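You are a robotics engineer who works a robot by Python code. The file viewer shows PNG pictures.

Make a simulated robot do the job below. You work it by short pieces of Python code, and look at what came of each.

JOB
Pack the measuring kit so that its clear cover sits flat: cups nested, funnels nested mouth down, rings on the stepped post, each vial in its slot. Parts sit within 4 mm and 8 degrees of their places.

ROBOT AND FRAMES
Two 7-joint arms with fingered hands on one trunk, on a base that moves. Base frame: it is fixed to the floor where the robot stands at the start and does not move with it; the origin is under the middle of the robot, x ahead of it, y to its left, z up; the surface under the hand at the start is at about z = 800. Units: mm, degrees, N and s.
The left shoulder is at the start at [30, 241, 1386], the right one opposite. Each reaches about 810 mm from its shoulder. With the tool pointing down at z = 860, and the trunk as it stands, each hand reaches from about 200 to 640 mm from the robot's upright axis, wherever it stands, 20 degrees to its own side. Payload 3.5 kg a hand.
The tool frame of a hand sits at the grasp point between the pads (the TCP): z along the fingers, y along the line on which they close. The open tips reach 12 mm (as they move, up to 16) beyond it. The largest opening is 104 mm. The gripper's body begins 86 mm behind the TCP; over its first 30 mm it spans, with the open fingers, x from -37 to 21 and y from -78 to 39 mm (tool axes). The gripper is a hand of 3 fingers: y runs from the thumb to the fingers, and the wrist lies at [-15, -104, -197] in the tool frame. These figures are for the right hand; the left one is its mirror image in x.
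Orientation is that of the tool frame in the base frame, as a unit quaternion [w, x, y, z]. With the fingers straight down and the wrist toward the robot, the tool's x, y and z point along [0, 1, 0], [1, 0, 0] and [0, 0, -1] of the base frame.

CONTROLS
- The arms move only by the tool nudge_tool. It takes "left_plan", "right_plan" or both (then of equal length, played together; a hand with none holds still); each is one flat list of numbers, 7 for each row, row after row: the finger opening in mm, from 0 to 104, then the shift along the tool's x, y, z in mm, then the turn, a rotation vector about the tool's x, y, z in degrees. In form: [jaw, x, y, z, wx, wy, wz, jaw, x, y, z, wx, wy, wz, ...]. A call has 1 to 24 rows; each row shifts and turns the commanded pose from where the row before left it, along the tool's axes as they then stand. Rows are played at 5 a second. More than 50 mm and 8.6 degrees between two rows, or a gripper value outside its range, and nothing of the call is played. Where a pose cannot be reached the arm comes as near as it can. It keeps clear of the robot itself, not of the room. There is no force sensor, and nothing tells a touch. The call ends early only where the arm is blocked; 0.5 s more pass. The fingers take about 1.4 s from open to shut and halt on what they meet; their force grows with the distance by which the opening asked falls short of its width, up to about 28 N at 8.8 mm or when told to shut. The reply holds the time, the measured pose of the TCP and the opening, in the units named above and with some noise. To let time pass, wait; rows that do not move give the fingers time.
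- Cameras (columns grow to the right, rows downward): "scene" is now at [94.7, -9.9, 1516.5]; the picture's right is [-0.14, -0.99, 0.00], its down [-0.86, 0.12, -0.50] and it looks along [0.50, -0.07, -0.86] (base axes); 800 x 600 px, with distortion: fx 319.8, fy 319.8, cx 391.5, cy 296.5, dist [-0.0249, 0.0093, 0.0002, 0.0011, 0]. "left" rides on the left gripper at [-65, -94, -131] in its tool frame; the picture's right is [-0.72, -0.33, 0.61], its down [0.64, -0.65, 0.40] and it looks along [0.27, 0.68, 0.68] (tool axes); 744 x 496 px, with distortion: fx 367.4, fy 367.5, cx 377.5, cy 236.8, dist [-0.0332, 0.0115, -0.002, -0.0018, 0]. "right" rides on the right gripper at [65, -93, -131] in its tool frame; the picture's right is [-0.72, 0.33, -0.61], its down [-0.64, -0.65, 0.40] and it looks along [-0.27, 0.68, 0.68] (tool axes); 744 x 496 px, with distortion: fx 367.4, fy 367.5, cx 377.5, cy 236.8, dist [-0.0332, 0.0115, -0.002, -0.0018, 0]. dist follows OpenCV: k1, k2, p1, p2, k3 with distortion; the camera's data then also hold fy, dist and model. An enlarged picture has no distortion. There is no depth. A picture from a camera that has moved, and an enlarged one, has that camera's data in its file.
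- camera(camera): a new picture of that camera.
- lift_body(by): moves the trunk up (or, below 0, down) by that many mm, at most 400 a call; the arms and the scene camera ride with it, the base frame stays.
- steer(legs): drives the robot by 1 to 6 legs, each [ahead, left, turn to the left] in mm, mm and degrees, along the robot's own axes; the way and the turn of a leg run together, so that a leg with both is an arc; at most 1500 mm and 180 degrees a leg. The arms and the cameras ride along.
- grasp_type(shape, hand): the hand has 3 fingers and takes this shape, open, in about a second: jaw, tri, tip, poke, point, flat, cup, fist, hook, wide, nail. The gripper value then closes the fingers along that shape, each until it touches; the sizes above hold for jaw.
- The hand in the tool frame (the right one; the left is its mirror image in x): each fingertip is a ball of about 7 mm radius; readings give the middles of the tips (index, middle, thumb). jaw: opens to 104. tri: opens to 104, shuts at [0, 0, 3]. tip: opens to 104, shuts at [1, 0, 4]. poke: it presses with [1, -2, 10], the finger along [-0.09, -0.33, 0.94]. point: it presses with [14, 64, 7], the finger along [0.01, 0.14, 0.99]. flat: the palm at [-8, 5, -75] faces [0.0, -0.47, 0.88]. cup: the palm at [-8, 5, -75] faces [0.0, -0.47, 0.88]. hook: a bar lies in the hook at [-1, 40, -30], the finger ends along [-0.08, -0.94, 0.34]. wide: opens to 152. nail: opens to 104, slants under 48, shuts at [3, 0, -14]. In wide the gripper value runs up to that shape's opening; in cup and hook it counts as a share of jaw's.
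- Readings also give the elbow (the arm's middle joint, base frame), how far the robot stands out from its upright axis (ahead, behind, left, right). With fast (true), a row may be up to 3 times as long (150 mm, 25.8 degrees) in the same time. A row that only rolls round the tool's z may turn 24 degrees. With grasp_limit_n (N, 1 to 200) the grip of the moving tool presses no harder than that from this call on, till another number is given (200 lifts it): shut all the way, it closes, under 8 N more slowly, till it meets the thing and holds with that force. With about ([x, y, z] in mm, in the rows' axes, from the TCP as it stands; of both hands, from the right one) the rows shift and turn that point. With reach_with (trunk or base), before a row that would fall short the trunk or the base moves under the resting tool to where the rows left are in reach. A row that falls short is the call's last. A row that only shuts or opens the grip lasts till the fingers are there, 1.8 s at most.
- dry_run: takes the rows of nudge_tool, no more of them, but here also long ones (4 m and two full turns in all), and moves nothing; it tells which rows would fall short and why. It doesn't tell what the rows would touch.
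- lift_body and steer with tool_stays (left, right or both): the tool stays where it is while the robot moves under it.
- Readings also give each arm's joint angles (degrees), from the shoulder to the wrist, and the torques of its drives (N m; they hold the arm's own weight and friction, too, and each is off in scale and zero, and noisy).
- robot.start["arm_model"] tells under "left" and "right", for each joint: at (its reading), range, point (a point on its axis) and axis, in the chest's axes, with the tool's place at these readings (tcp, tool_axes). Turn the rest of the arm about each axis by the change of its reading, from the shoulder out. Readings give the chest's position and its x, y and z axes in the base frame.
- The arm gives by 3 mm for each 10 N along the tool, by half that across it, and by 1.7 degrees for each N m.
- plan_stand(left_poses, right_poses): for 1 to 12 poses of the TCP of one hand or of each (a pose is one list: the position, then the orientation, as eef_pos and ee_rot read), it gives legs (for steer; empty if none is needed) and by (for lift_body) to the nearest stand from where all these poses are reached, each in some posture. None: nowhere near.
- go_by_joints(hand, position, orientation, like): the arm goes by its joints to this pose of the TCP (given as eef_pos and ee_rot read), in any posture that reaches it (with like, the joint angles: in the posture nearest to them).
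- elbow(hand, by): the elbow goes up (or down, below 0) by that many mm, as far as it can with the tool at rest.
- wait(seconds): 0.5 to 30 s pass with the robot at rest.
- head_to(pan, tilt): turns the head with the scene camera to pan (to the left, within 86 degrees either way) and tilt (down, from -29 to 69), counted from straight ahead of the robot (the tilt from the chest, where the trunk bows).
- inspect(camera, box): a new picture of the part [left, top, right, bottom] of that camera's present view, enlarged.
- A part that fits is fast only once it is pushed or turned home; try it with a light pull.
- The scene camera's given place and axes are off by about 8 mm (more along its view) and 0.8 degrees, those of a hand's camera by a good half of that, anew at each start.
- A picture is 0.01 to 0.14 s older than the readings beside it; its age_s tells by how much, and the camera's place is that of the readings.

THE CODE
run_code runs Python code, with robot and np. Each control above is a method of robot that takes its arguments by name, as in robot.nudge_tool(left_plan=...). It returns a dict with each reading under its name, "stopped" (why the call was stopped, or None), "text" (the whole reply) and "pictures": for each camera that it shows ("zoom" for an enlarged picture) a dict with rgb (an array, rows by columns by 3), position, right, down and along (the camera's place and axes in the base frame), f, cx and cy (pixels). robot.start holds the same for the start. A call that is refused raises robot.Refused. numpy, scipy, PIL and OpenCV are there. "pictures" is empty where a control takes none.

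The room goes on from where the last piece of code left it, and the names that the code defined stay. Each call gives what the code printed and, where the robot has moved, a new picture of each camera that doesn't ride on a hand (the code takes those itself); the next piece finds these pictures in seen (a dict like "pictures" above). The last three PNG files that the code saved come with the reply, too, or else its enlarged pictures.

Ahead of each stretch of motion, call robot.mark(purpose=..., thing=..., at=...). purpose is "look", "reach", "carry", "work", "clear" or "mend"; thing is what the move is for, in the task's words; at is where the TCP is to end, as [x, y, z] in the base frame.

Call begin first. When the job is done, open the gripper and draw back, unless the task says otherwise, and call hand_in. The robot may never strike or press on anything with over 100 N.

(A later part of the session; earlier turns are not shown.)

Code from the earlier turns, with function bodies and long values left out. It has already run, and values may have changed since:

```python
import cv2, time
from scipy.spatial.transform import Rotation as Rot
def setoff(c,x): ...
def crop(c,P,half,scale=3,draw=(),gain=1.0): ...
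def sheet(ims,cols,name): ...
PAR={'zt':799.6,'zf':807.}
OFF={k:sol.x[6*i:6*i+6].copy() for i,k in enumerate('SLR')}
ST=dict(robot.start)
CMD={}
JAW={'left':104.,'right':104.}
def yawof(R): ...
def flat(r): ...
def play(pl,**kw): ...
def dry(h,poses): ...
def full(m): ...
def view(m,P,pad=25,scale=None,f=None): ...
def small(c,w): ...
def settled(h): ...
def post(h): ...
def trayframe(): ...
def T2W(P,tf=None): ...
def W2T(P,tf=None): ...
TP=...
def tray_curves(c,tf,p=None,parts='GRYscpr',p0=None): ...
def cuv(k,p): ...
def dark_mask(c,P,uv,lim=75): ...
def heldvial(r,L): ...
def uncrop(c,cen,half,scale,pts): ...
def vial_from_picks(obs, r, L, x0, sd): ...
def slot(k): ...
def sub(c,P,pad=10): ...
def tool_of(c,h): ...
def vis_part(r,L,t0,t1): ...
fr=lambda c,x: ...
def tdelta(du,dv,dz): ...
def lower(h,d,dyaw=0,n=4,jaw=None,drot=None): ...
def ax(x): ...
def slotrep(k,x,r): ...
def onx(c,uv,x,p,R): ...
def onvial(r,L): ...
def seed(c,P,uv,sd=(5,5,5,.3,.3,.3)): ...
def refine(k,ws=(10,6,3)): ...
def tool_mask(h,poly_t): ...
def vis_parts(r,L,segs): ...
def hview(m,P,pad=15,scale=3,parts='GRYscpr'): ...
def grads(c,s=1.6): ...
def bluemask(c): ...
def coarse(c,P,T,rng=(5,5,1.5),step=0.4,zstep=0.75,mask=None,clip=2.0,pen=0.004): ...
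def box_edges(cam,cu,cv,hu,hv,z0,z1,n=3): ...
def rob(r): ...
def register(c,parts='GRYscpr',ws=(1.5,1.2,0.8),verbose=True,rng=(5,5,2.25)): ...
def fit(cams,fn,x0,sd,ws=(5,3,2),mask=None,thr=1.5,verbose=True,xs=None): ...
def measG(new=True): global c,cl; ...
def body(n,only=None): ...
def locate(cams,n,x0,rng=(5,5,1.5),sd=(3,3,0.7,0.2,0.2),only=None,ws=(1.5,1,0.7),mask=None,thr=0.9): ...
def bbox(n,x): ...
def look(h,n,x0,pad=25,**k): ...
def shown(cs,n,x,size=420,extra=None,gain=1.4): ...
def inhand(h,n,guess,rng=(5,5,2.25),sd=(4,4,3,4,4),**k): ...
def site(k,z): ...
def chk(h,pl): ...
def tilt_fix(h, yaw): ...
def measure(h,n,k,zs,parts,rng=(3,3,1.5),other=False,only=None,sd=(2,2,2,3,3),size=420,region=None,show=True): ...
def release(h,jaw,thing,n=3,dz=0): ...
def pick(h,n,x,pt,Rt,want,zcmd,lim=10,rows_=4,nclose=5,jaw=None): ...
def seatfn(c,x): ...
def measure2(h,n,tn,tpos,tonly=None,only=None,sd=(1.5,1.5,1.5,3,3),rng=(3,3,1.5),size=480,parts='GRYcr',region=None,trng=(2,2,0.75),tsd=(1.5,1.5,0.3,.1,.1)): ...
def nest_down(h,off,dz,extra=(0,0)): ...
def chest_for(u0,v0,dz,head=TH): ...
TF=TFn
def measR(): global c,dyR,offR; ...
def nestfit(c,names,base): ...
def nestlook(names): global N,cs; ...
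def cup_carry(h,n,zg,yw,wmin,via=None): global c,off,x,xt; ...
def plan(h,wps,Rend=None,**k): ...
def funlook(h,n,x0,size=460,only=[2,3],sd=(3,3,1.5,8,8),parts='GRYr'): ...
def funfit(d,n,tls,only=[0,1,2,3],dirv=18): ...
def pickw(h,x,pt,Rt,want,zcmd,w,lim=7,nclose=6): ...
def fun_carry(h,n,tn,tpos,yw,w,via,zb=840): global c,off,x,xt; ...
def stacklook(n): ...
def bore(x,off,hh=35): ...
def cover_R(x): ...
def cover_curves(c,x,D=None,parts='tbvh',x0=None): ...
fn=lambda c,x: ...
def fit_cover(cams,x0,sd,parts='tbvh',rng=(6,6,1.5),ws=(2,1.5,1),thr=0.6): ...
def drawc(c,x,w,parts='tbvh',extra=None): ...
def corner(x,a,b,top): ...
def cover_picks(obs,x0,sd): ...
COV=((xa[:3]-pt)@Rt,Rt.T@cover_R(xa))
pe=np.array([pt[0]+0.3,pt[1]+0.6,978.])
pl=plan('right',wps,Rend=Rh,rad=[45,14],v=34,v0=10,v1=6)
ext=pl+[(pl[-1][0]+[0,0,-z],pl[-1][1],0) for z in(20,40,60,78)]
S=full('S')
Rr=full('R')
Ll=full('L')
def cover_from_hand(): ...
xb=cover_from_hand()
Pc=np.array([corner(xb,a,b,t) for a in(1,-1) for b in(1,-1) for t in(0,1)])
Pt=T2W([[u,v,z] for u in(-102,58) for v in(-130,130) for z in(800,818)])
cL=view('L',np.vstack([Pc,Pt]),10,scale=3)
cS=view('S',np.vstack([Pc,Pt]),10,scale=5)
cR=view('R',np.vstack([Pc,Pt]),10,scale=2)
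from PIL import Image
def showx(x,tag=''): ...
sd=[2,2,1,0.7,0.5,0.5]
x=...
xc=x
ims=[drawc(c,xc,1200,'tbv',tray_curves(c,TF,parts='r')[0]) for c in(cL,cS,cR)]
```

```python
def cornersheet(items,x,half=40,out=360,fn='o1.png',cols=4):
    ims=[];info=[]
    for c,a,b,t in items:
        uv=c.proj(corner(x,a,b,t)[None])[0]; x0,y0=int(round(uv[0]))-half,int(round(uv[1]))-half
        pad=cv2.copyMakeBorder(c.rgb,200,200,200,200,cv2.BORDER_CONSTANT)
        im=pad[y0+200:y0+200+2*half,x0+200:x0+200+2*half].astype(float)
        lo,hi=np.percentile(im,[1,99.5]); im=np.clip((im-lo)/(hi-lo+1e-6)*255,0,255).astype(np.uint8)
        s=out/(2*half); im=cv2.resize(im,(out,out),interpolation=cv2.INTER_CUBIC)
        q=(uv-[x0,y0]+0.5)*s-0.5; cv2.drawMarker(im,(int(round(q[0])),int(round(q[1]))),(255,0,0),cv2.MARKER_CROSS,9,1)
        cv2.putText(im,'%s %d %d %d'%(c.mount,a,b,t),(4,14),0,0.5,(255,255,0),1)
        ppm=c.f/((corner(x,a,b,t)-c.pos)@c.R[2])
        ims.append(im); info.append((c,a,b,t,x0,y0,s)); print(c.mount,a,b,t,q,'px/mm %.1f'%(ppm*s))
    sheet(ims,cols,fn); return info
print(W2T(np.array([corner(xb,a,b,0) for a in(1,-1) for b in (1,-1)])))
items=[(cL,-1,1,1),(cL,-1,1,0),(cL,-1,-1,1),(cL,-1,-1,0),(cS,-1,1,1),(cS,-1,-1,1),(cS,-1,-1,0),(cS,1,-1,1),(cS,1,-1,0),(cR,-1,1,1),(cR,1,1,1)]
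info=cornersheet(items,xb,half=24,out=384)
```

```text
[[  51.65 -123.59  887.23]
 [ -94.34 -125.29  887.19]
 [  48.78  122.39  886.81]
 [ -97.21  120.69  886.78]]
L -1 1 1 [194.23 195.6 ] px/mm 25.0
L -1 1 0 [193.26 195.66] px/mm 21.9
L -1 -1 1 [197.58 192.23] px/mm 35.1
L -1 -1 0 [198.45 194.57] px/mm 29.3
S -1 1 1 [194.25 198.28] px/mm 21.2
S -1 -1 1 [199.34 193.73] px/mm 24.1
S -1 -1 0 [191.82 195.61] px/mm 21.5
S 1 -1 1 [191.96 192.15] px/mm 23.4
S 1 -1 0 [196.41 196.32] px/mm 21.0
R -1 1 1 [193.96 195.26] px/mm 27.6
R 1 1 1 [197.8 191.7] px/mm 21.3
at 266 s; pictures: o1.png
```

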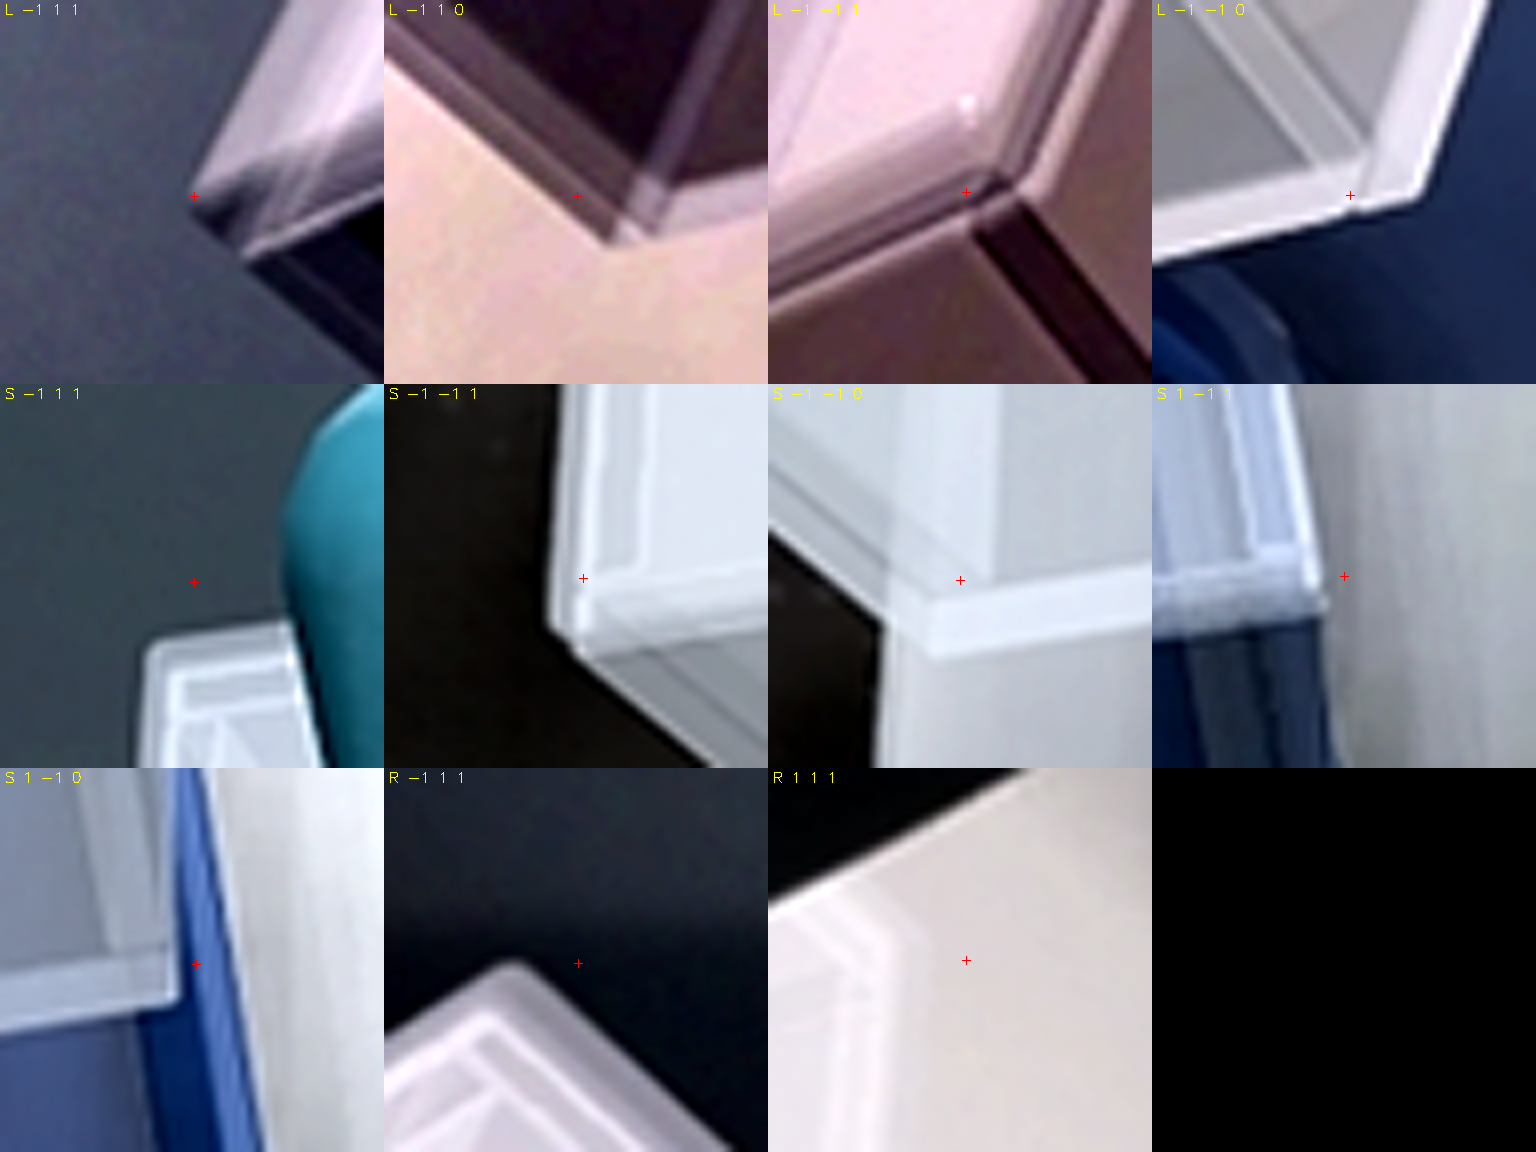

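```python
def mkobs(info,picks):
    obs=[]
    for (c,a,b,t,x0,y0,s),p in zip(info,picks):
        if p is None: continue
        obs.append((c,(a,b,t),(np.array(p,float)+0.5)/s-0.5+[x0,y0]))
    return obs
picks=[(184,200),(228,247),None,(268,198),(145,255),(161,243),(162,278),(173,211),(178,233),(130,187),(162,172)]
obs=mkobs(info,picks)
def resid(obs,x):
    for c,k,uv in obs: print(c.mount,k,(uv-c.proj(corner(x,*k))[0])/(c.f/np.linalg.norm(corner(x,*k)-c.pos)))
x=cover_picks(obs,xb,np.array([5,5,2,2,1,1.])); showx(x); resid(obs,x); xd=x
for m in 'LS':
    x=cover_picks([o for o in obs if o[0].mount==m],xb,np.array([5,5,1,2,.5,.5])); showx(x,m)
x=cover_picks([o for o in obs if o[0].mount!='R'],xb,np.array([5,5,2,2,1,1])); showx(x,'LS'); resid(obs,x)
```

```text
picks [ 502.79   31.12  887.15 -103.71    0.17    0.28] rms 0.85
 uvz [ -3.28   0.18 887.15] dyaw 1.12 tilt [0.17 0.28]
L (-1, 1, 1) [-1.01 -0.78]
L (-1, 1, 0) [0.56 1.04]
L (-1, -1, 0) [0.6 0.5]
S (-1, 1, 1) [-0.08  0.13]
S (-1, -1, 1) [-0.16 -0.5 ]
S (-1, -1, 0) [0.24 0.86]
S (1, -1, 1) [-0.12 -0.03]
S (1, -1, 0) [-0.01  0.45]
R (-1, 1, 1) [1.   0.34]
R (1, 1, 1) [ 0.25 -0.67]
picks [ 501.46   33.04  887.46 -103.69    0.38    0.09] rms 0.76
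L uvz [ -5.05   1.69 887.46] dyaw 1.14 tilt [0.38 0.09]
picks [ 502.5    31.17  887.13 -103.74    0.11    0.45] rms 0.49
S uvz [ -3.57   0.15 887.13] dyaw 1.09 tilt [0.11 0.45]
picks [ 502.77   31.43  886.8  -103.62    0.38    0.27] rms 0.77
LS uvz [ -3.38   0.47 886.8 ] dyaw 1.21 tilt [0.38 0.27]
L (-1, 1, 1) [-1.04 -0.79]
L (-1, 1, 0) [0.58 0.77]
L (-1, -1, 0) [0.48 0.5 ]
S (-1, 1, 1) [ 0.1  -0.08]
S (-1, -1, 1) [-0.19 -0.69]
S (-1, -1, 0) [0.51 0.57]
S (1, -1, 1) [-0.19 -0.19]
S (1, -1, 0) [0.18 0.24]
R (-1, 1, 1) [1.25 0.39]
R (1, 1, 1) [ 1.12 -0.7 ]
at 266 s; pictures: none, as the robot has not moved
```

```python
lower('right',tdelta(2.3,0,-63.5),dyaw=-0.95,n=8)
post('right')
xb=cover_from_hand(); showx(xb,'hand')
Pc=np.array([corner(xb,a,b,t) for a in(1,-1) for b in(1,-1) for t in(0,1)])
cL=view('L',np.vstack([Pc,Pt]),10,scale=4)
cS=view('S',np.vstack([Pc,Pt]),10,scale=6)
cR=view('R',np.vstack([Pc,Pt]),10,scale=2)
for i,c in enumerate((cL,cS,cR)): Image.fromarray(small(c,1300)).save('o%d.png'%(i+1))
```

```text
8 rows
right pos [508.6  33.4 912.7] yaw -14.5 err [-0.47  0.83 -1.8 ] rot [-0.19 -0.42  0.33] w 10.1 tips [[4.7, 12.1, 4.9], [-11.5, 11.7, 3.8], [0.1, -12.4, 3.4]] t 267.8
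 settled [508.83  31.61 913.53] err [-0.24 -0.95 -0.97] rot [-0.2  -0.32  0.31]
hand uvz [  3.01  -0.5  821.41] dyaw -0.41 tilt [-0.2  -0.33]
at 268 s; pictures: scene, o1.png, o2.png, o3.png
```

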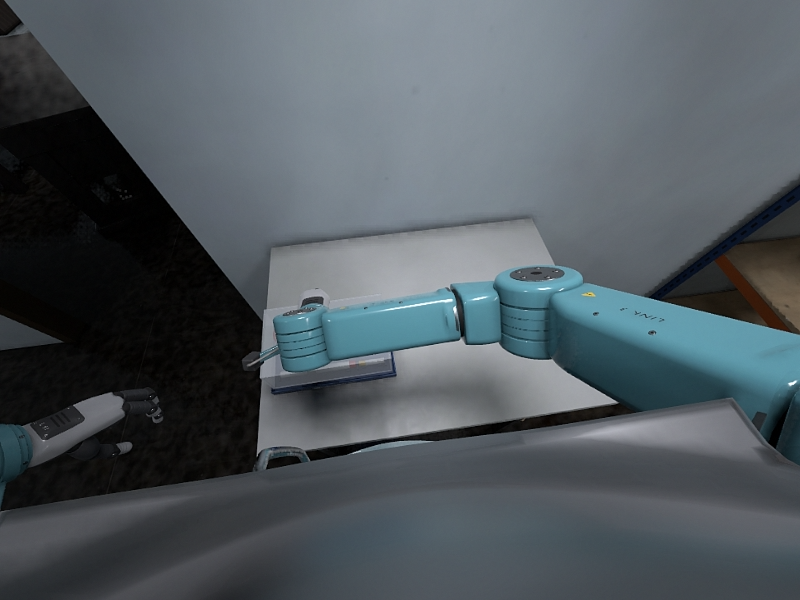

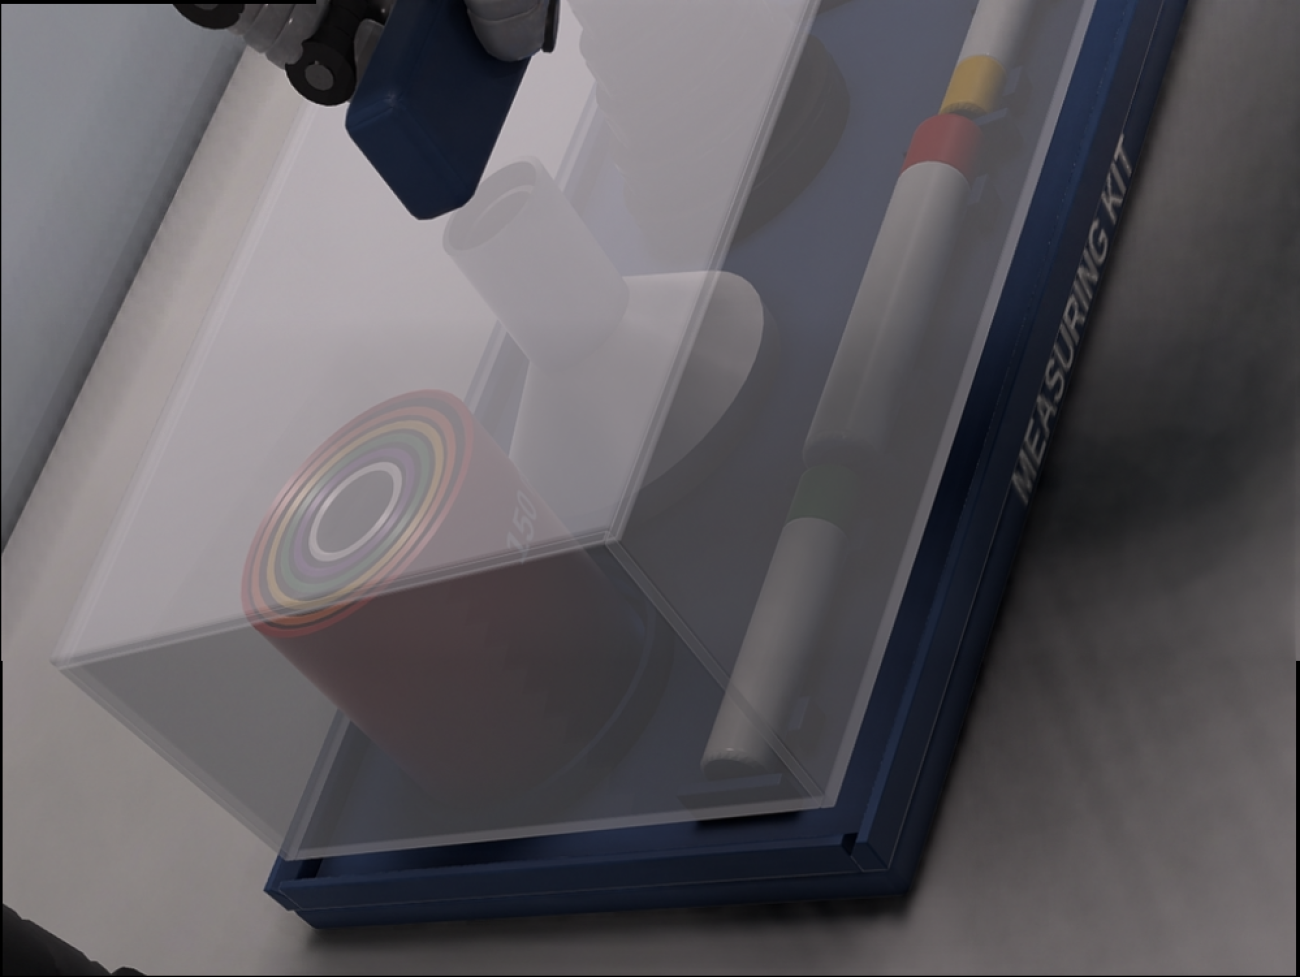

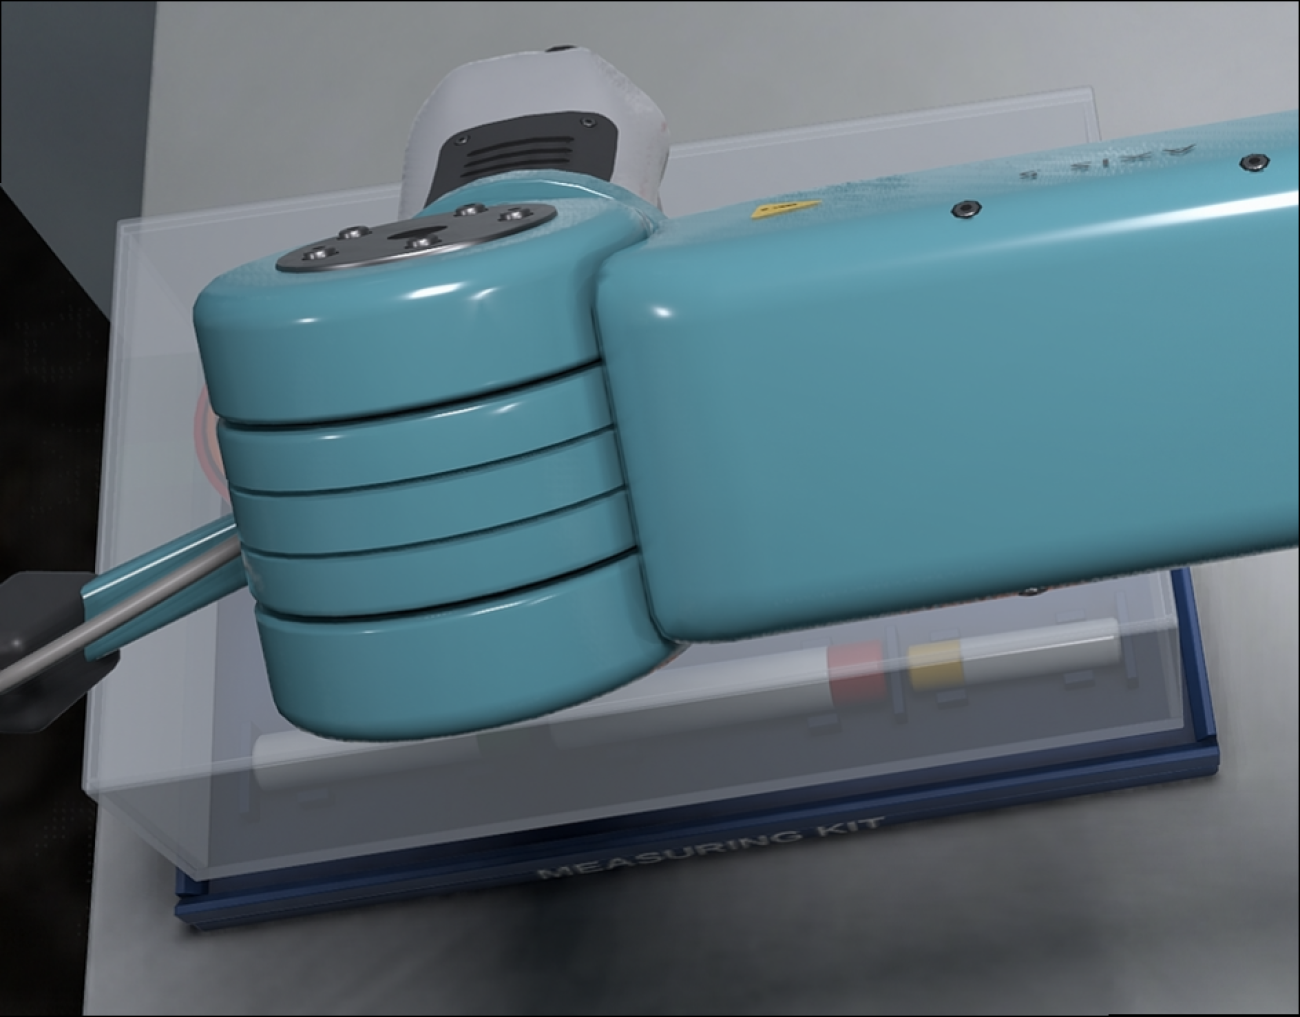

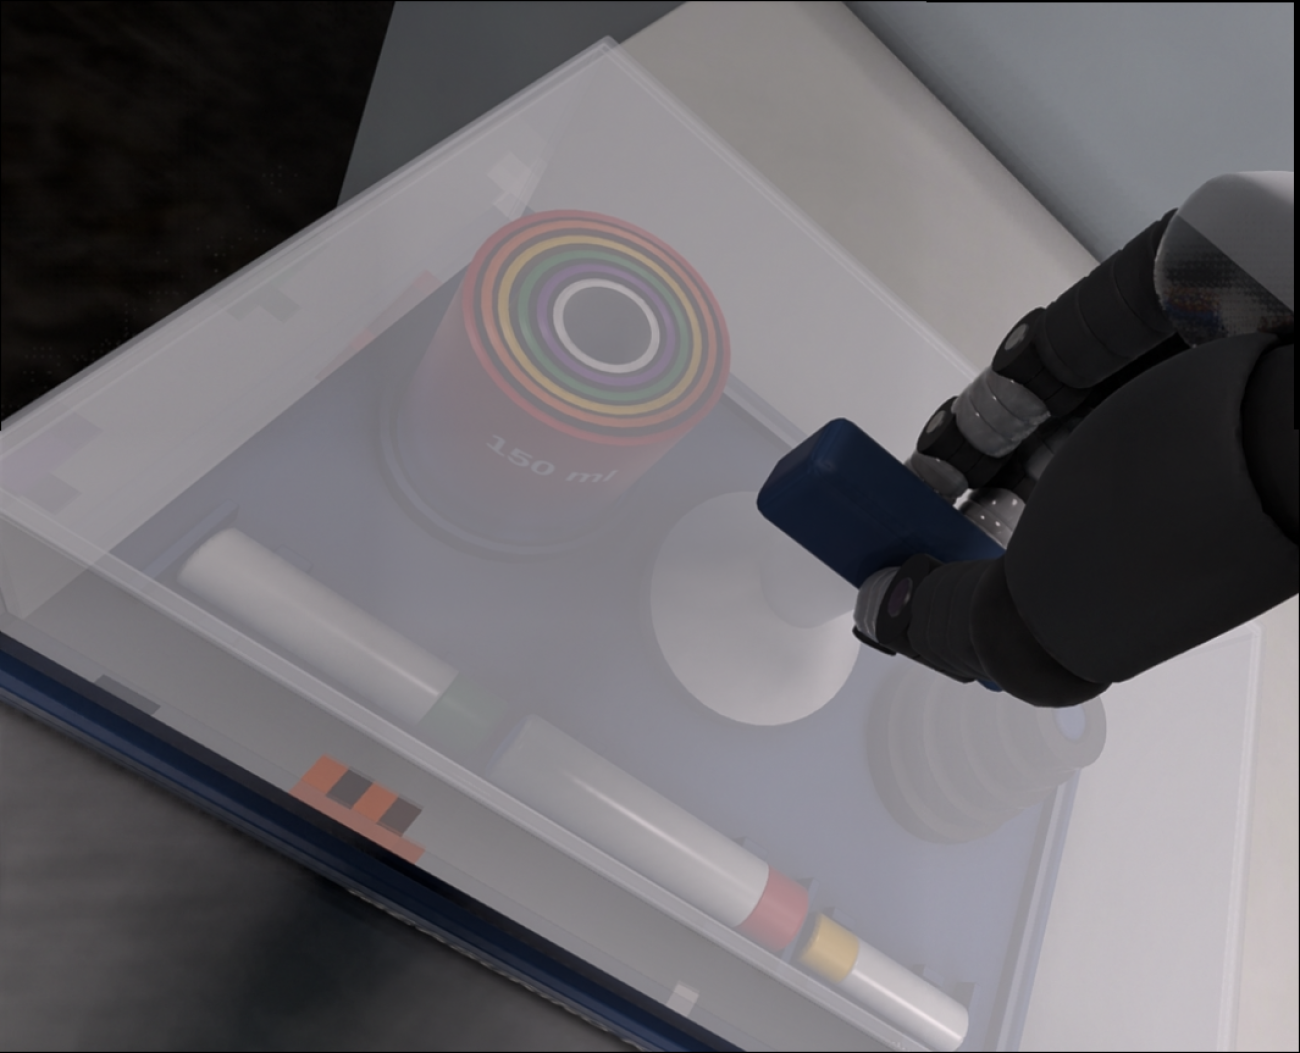

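```python
dvL=np.array([0.19,0.84,-2.7,-0.06,-0.23,-0.16]); dvS=np.array([-0.03,1.31,-0.17,0.05,-0.07,-0.26])
setoff(cL,OFF['L']+dvL); setoff(cS,OFF['S']+dvS)
xg=xb.copy(); xg[:3]+=tdelta(-2.3,1.6,0); xg[3]+=0.45; showx(xg,'guess')
items=[(cL,-1,1,1),(cL,-1,1,0),(cL,-1,-1,0),(cS,-1,1,1),(cS,1,1,1),(cS,-1,-1,1),(cS,-1,-1,0),(cS,1,-1,1),(cS,1,-1,0)]
info=cornersheet(items,xg,half=32,out=384,cols=3)
def ov(c,P,half,sc):
    Q=[T2W([[u,v,z] for v in np.arange(-130,131,4)]) for u,z in((TP['uN'],818.1),(TP['uN']+5.2,809.3),(TP['uN'],PAR['zt']),(TP['uF'],818.1),(TP['uF']-5.2,809.3))]
    Q+=[T2W([[u,v,z] for u in np.arange(-100,58,4)]) for s in(1,-1) for v,z in((s*130.2,818.1),(s*125,809.3))]
    return crop(c,T2W(P),half,scale=sc,draw=Q,gain=1.8)
sheet([ov(cL,[-96,125,815],80,3.5),ov(cL,[53,125,815],80,3.5),ov(cS,[-96,125,815],60,4.6),ov(cS,[-96,-125,815],60,4.6)],2,'o2.png')
```

```text
guess uvz [  0.71   1.1  821.41] dyaw 0.04 tilt [-0.2  -0.33]
L -1 1 1 [194.87 192.63] px/mm 22.2
L -1 1 0 [191.55 194.51] px/mm 19.7
L -1 -1 0 [191.92 194.69] px/mm 25.4
S -1 1 1 [194.07 192.87] px/mm 17.4
S 1 1 1 [196.79 196.09] px/mm 17.0
S -1 -1 1 [192.63 197.21] px/mm 19.6
S -1 -1 0 [194.39 195.94] px/mm 17.7
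S 1 -1 1 [192.55 193.35] px/mm 19.1
S 1 -1 0 [195.05 191.79] px/mm 17.3
at 268 s; pictures: o1.png, o2.png
```

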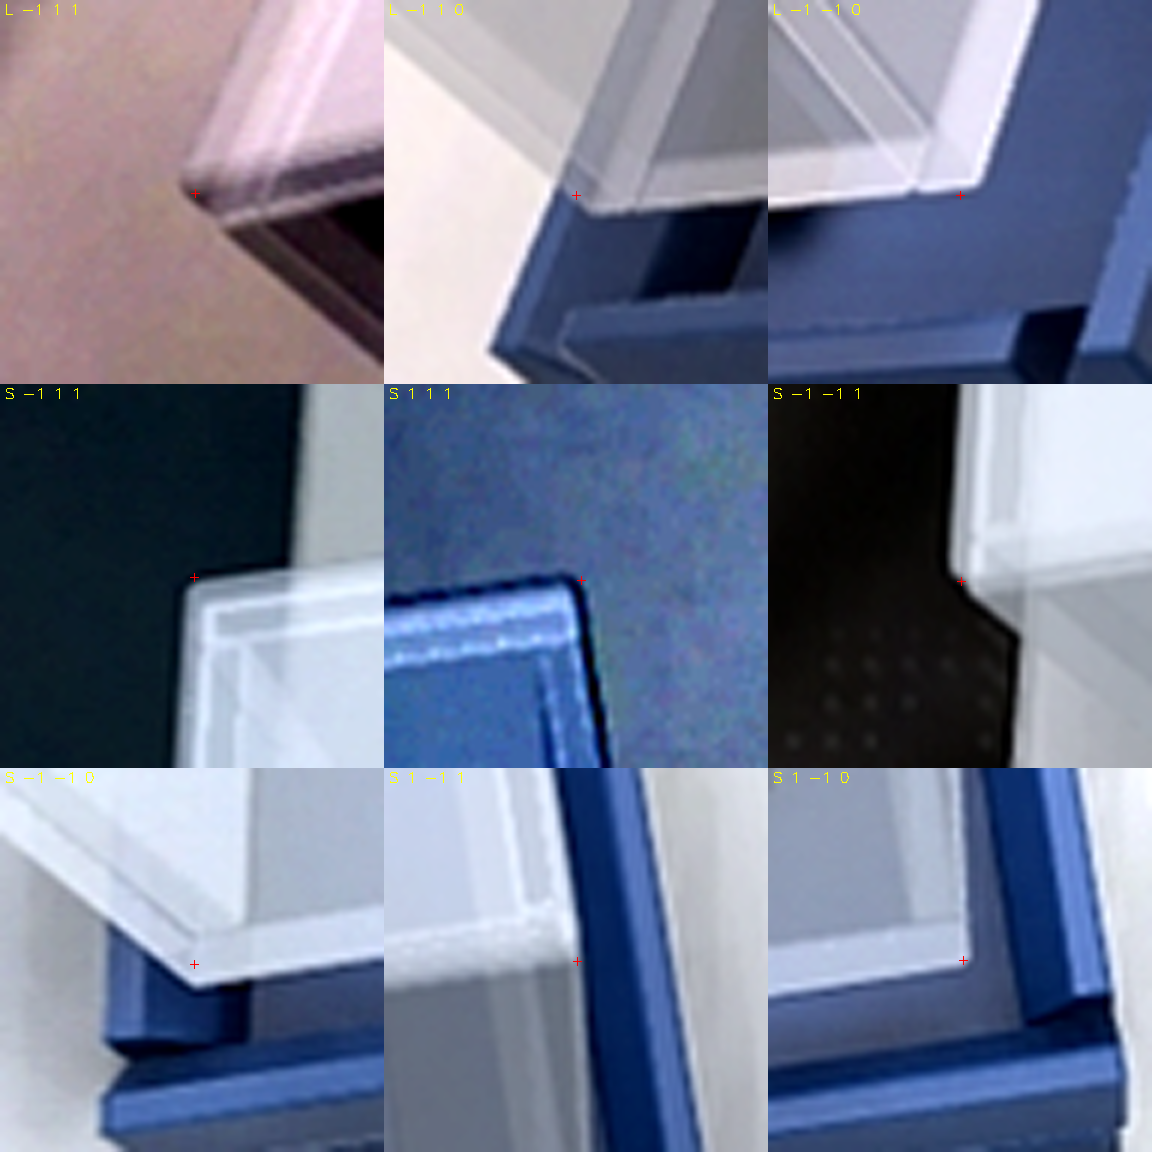

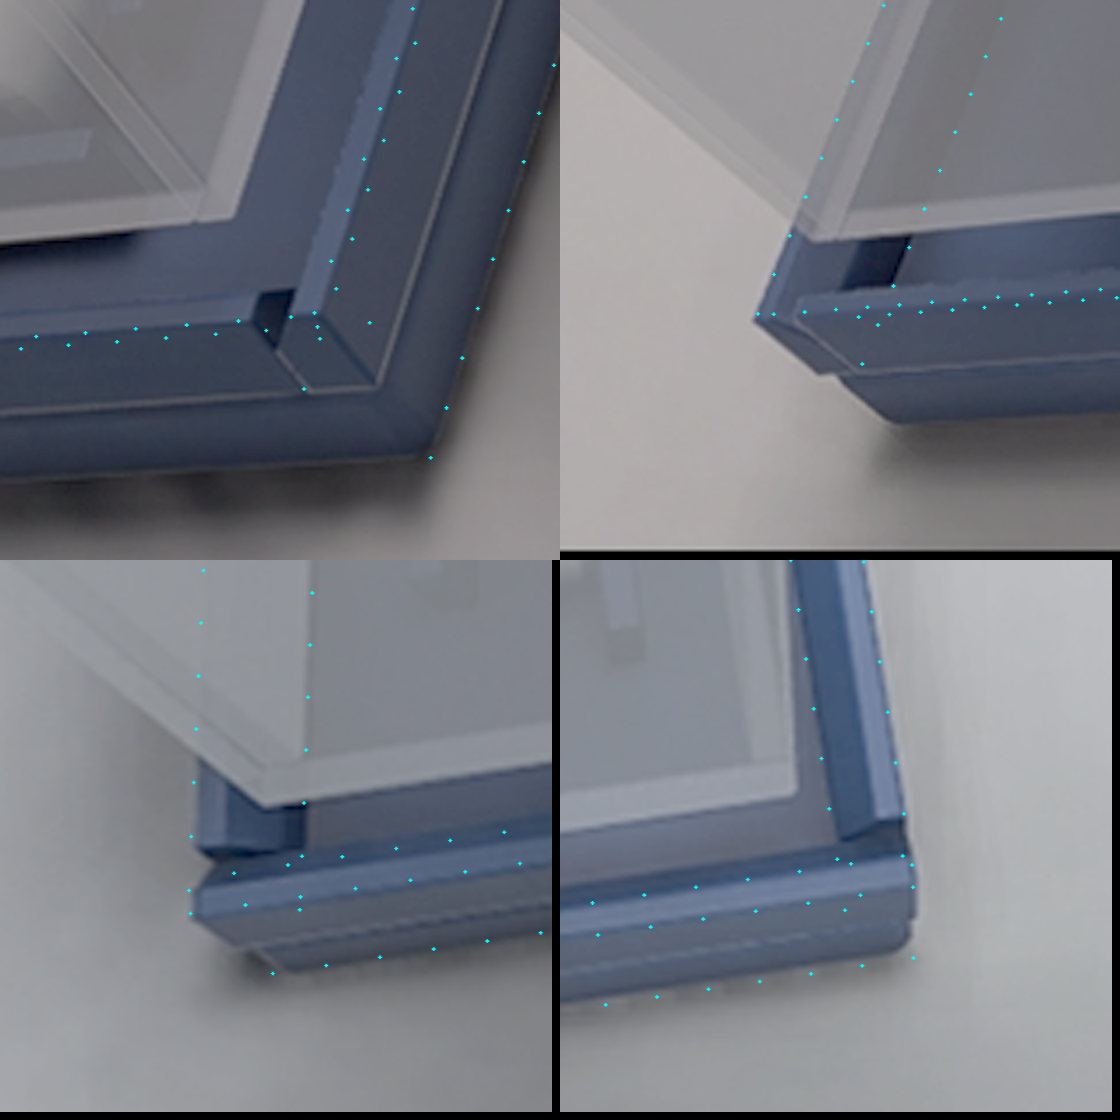

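```python
picks=[(178,183),(209,215),(210,187),(186,202),(196,192),(181,190),(196,219),(190,175),(202,196)]
obs=mkobs(info,picks)
x=cover_picks(obs,xg,np.array([5,5,2,2,1,1.])); showx(x); resid(obs,x); xe=x
print(W2T(np.array([corner(x,a,b,0) for a in(1,-1) for b in (1,-1)])))
print(ST['right_joint torques'])
```

```text
picks [ 506.27   31.38  821.87 -104.58    0.01    0.13] rms 0.68
 uvz [  0.02   1.32 821.87] dyaw 0.24 tilt [0.01 0.13]
L (-1, 1, 1) [-0.95 -0.7 ]
L (-1, 1, 0) [0.31 0.73]
L (-1, -1, 0) [0.3  0.58]
S (-1, 1, 1) [-0.06  0.06]
S (1, 1, 1) [ 0.36 -0.14]
S (-1, -1, 1) [-0.28 -0.52]
S (-1, -1, 0) [0.57 0.57]
S (1, -1, 1) [-0.22 -0.26]
S (1, -1, 0) [0.34 0.3 ]
[[  51.79 -121.37  821.76]
 [ -94.2  -121.99  822.08]
 [  50.75  124.63  821.66]
 [ -95.25  124.    821.98]]
[10.65, -4.63, 5.58, 3.28, -0.92, 0.12, 0.05]
at 268 s; pictures: none, as the robot has not moved
```

```python
lower('right',tdelta(-0.3,-1.1,-12.5),dyaw=-0.15,n=5)
post('right'); print(ST['right_joint torques'])
xb=cover_from_hand(); showx(xb,'hand')
xg=np.r_[T2W([-21.75,0,810.3])[0],TF[2]-90,0,0]
Pc=np.array([corner(xg,a,b,t) for a in(1,-1) for b in(1,-1) for t in(0,1)])
cL=view('L',np.vstack([Pc,Pt]),10,scale=4)
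cS=view('S',np.vstack([Pc,Pt]),10,scale=6)
setoff(cL,OFF['L']+dvL); setoff(cS,OFF['S']+dvS)
for i,c in enumerate((cL,cS)): Image.fromarray(small(c,1200)).save('o%d.png'%(i+1))
items=[(cL,-1,1,1),(cL,-1,1,0),(cL,-1,-1,0),(cS,-1,1,1),(cS,1,1,1),(cS,-1,-1,1),(cS,-1,-1,0),(cS,1,-1,1),(cS,1,-1,0)]
info=cornersheet(items,xg,half=32,out=384,cols=3,fn='o3.png')
```

```text
5 rows
right pos [508.7  29.5 901.7] yaw -14.5 err [ 0.2  -2.08 -0.3 ] rot [-0.19 -0.42  0.48] w 10.1 tips [[4.7, 12.1, 4.9], [-11.5, 11.7, 3.8], [-0.5, -13.1, 3.9]] t 269.3
 settled [508.83  30.56 900.92] err [ 0.33 -1.02 -1.08] rot [-0.24 -0.34  0.49]
[10.28, -4.84, 5.21, 3.11, -0.97, 0.14, 0.12]
hand uvz [  3.32  -1.58 808.8 ] dyaw -0.38 tilt [-0.24 -0.34]
L -1 1 1 [196.08 197.49] px/mm 21.7
L -1 1 0 [194.66 195.52] px/mm 19.4
L -1 -1 0 [194.55 194.08] px/mm 24.9
S -1 1 1 [194.56 194.99] px/mm 17.2
S 1 1 1 [195.76 192.62] px/mm 16.8
S -1 -1 1 [192.35 195.26] px/mm 19.3
S -1 -1 0 [193.49 191.91] px/mm 17.4
S 1 -1 1 [192.98 194.1 ] px/mm 18.8
S 1 -1 0 [191.73 193.9 ] px/mm 17.0
at 269 s; pictures: scene, o1.png, o2.png, o3.png
```

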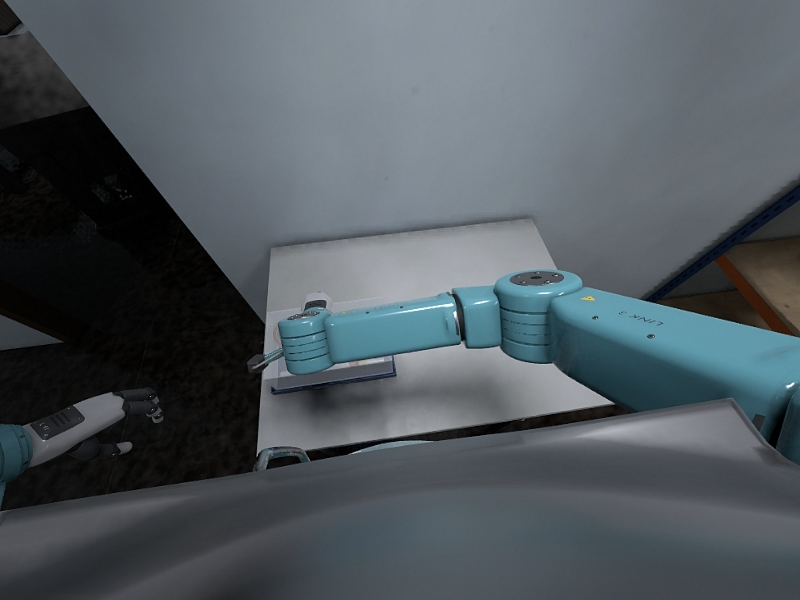

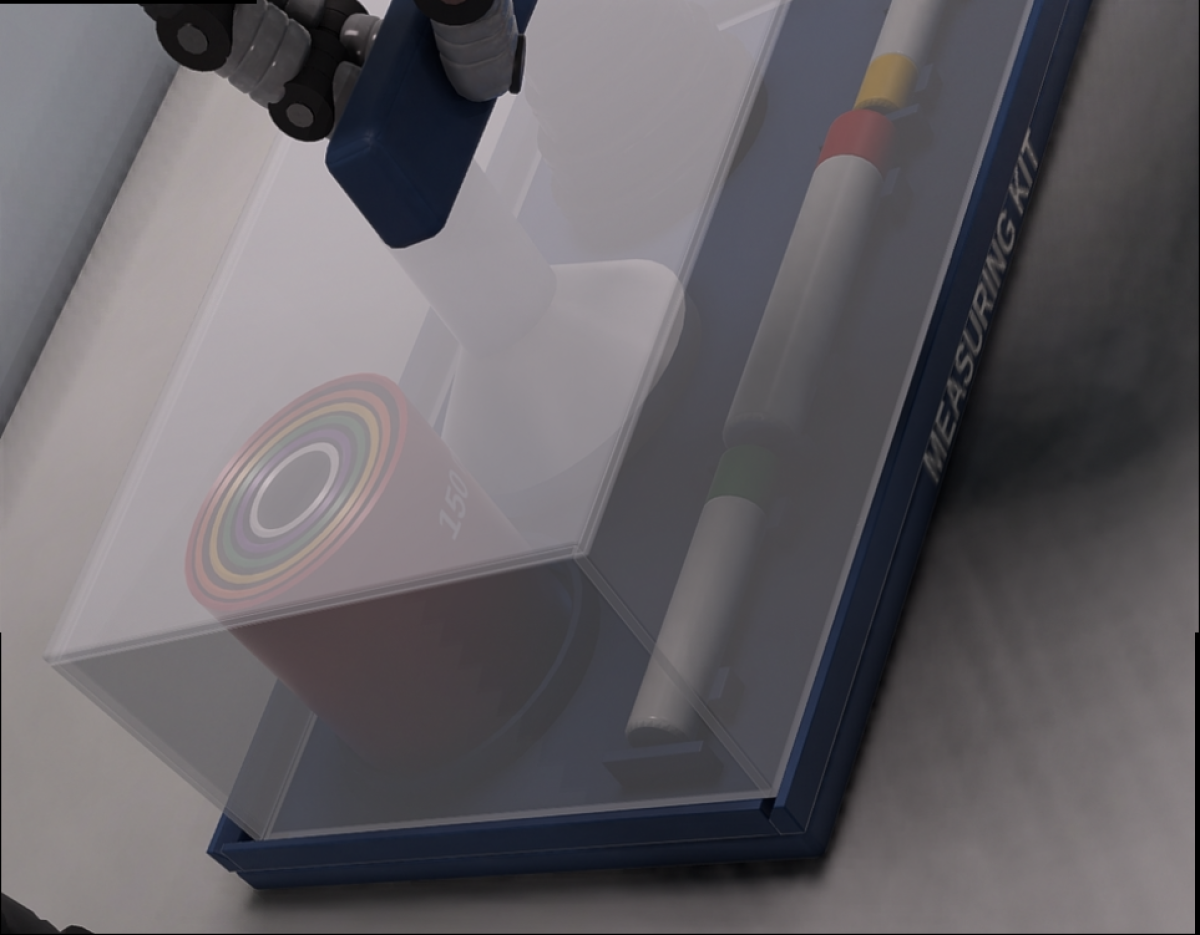

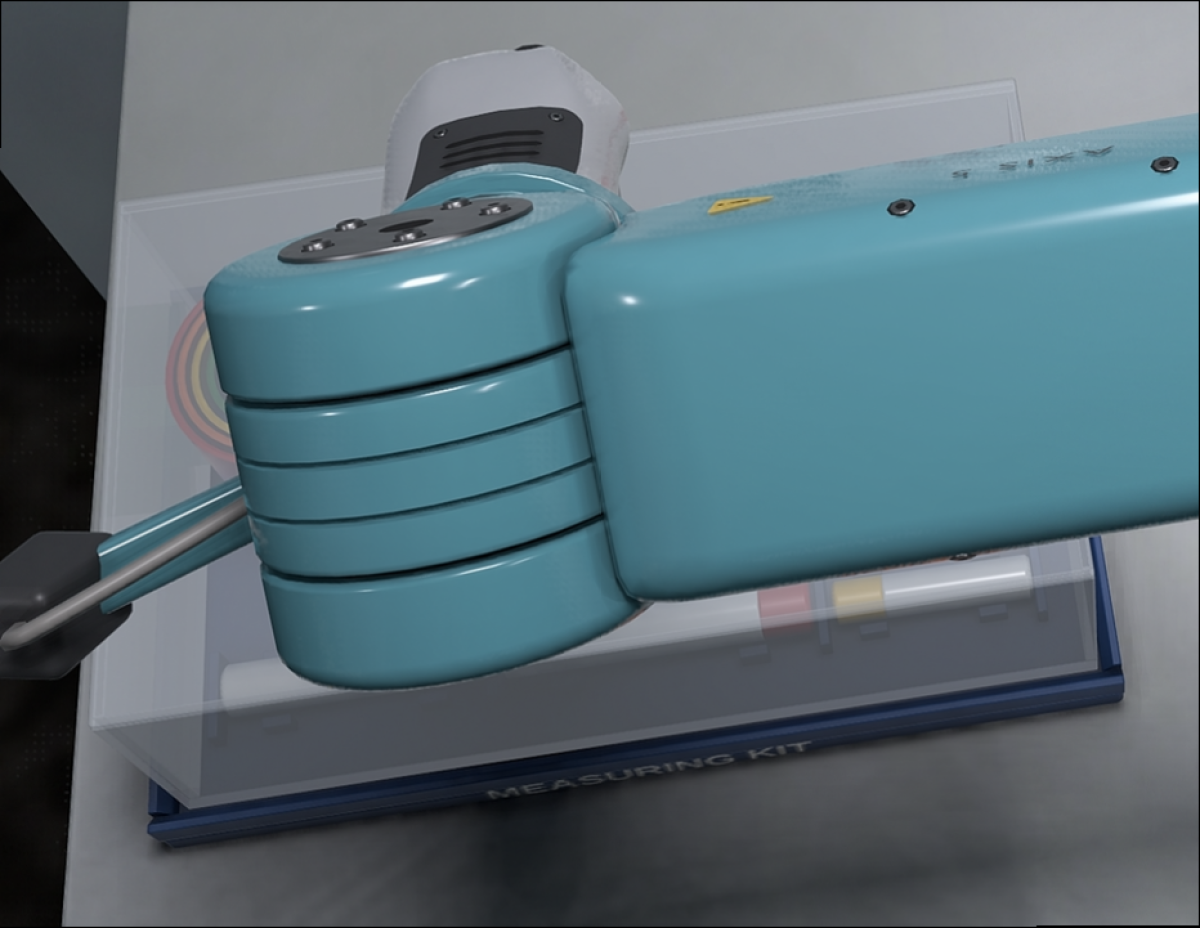

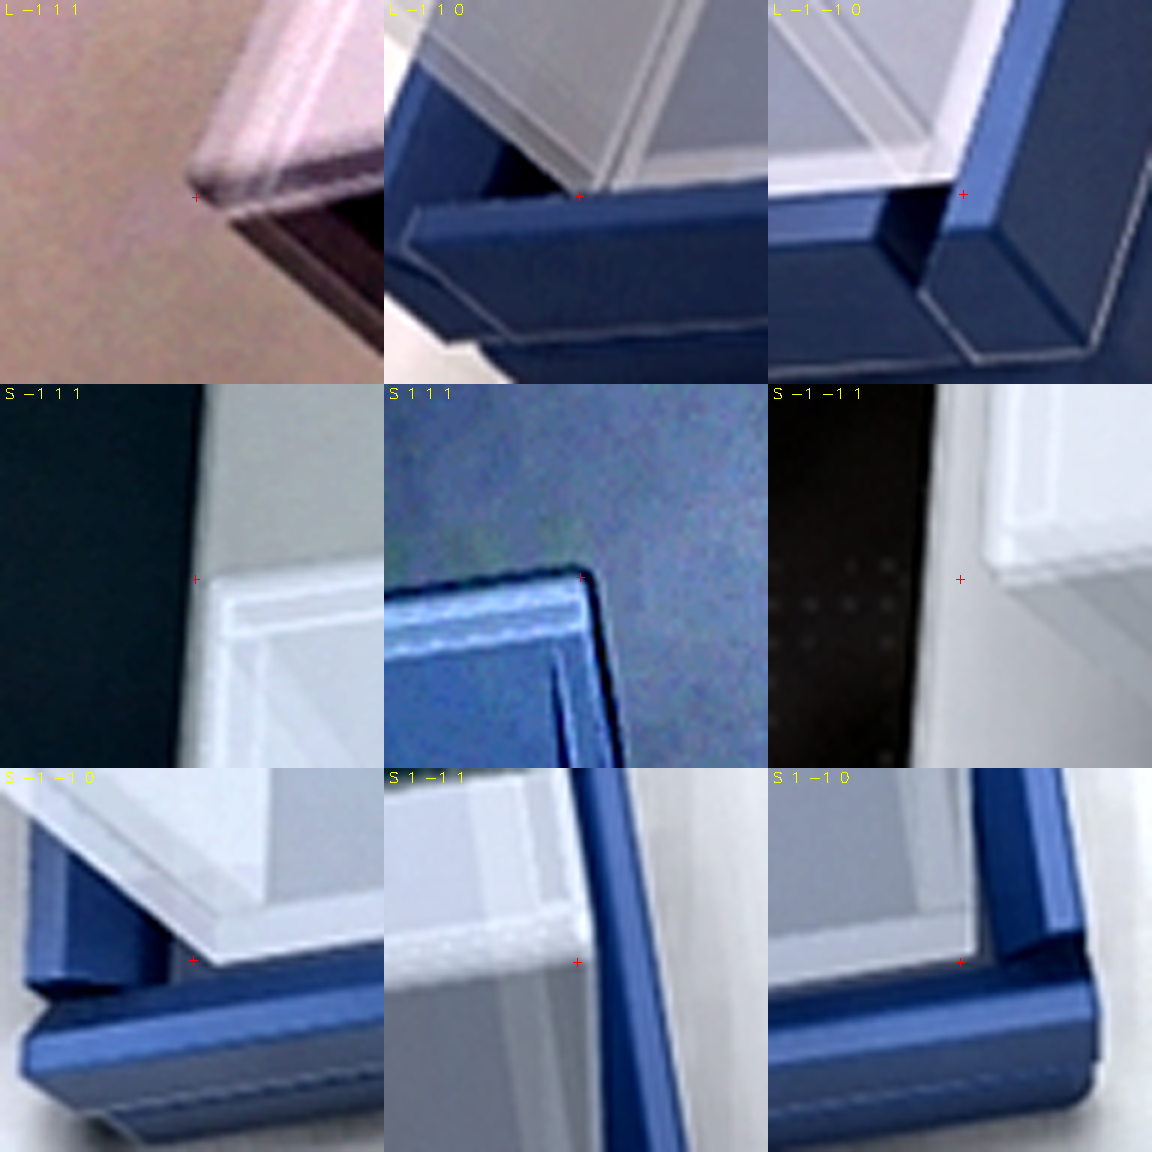

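```python
picks=[(185,180),None,None,(210,195),(209,183),(217,181),(219,199),(205,175),(208,185)]
x=cover_picks(mkobs(info,picks),xg,np.array([5,5,2,2,1,1.])); showx(x)
p0,R0=CMD['right']; y0=yawof(R0)
JAW0=JAW['right']; JAW['right']=38.
pl=plan('right',[(p0[0],p0[1],985,y0,38),(440,-260,1000,15,40)],rad=[40],v=44,v0=10,v1=8)
JAW['right']=JAW0
for p,R,j in pl: print(p,round(yawof(R),1),j)
chk('right',pl)
robot.mark(purpose='clear',thing='clear cover',at=flat(pl[-1][0]))
play({'right':[(p0.copy(),R0.copy(),38.)]*4})
print(ST['right_gripper_width'])
if ST['right_gripper_width']>30:
    play({'right':pl})
S=full('S'); Rr=full('R'); Ll=full('L')
sheet([small(Rr,744),small(Ll,744)],2,'o1.png')
cS=view('S',np.vstack([Pc,Pt]),12,scale=6); Image.fromarray(small(cS,1300)).save('o2.png')
```

```text
picks [ 505.76   29.13  810.58 -104.68    0.08    0.16] rms 0.50
 uvz [  0.11  -0.99 810.58] dyaw 0.15 tilt [0.08 0.16]
[508.5   31.58 912.91] -15.0 38.0
[508.5   31.58 934.31] -15.0 38.0
[507.64  27.91 965.73] -14.6 38.02514160004311
[500.29  -3.34 986.6 ] -11.4 38.23950495793421
[490.89 -43.36 988.86] -7.3 38.51401857408487
[481.49 -83.39 990.91] -3.2 38.78862785151692
[ 472.08 -123.43  992.97] 0.9 39.06323712894898
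[ 463.16 -161.43  994.93] 4.9 39.32388306582163
[ 455.64 -193.4   996.57] 8.1 39.543191264738226
[ 449.57 -219.24  997.9 ] 10.8 39.72044946754083
[ 444.94 -238.96  998.92] 12.8 39.855648015883595
[ 441.75 -252.53  999.62] 14.2 39.9487873604132
[ 440. -260. 1000.] 15.0 40.0
4 rows
right pos [509.   30.6 901.6] yaw -14.5 err [ 0.5  -0.98 -0.4 ] rot [-0.19 -0.42  0.48] w 36.5 tips [[4.0, 25.8, 4.0], [-10.7, 25.7, 4.1], [-0.1, -27.1, 3.0]] t 271.4
36.5
13 rows
right pos [ 441.7 -261.7  999. ] yaw 15.2 err [ 1.7 -1.7 -1. ] rot [-0.07 -0.09  0.21] w 38.0 tips [[5.6, 26.3, 4.1], [-11.1, 27.5, 4.4], [-0.1, -27.1, 3.0]] t 274.4
at 274 s; pictures: scene, o1.png, o2.png
```

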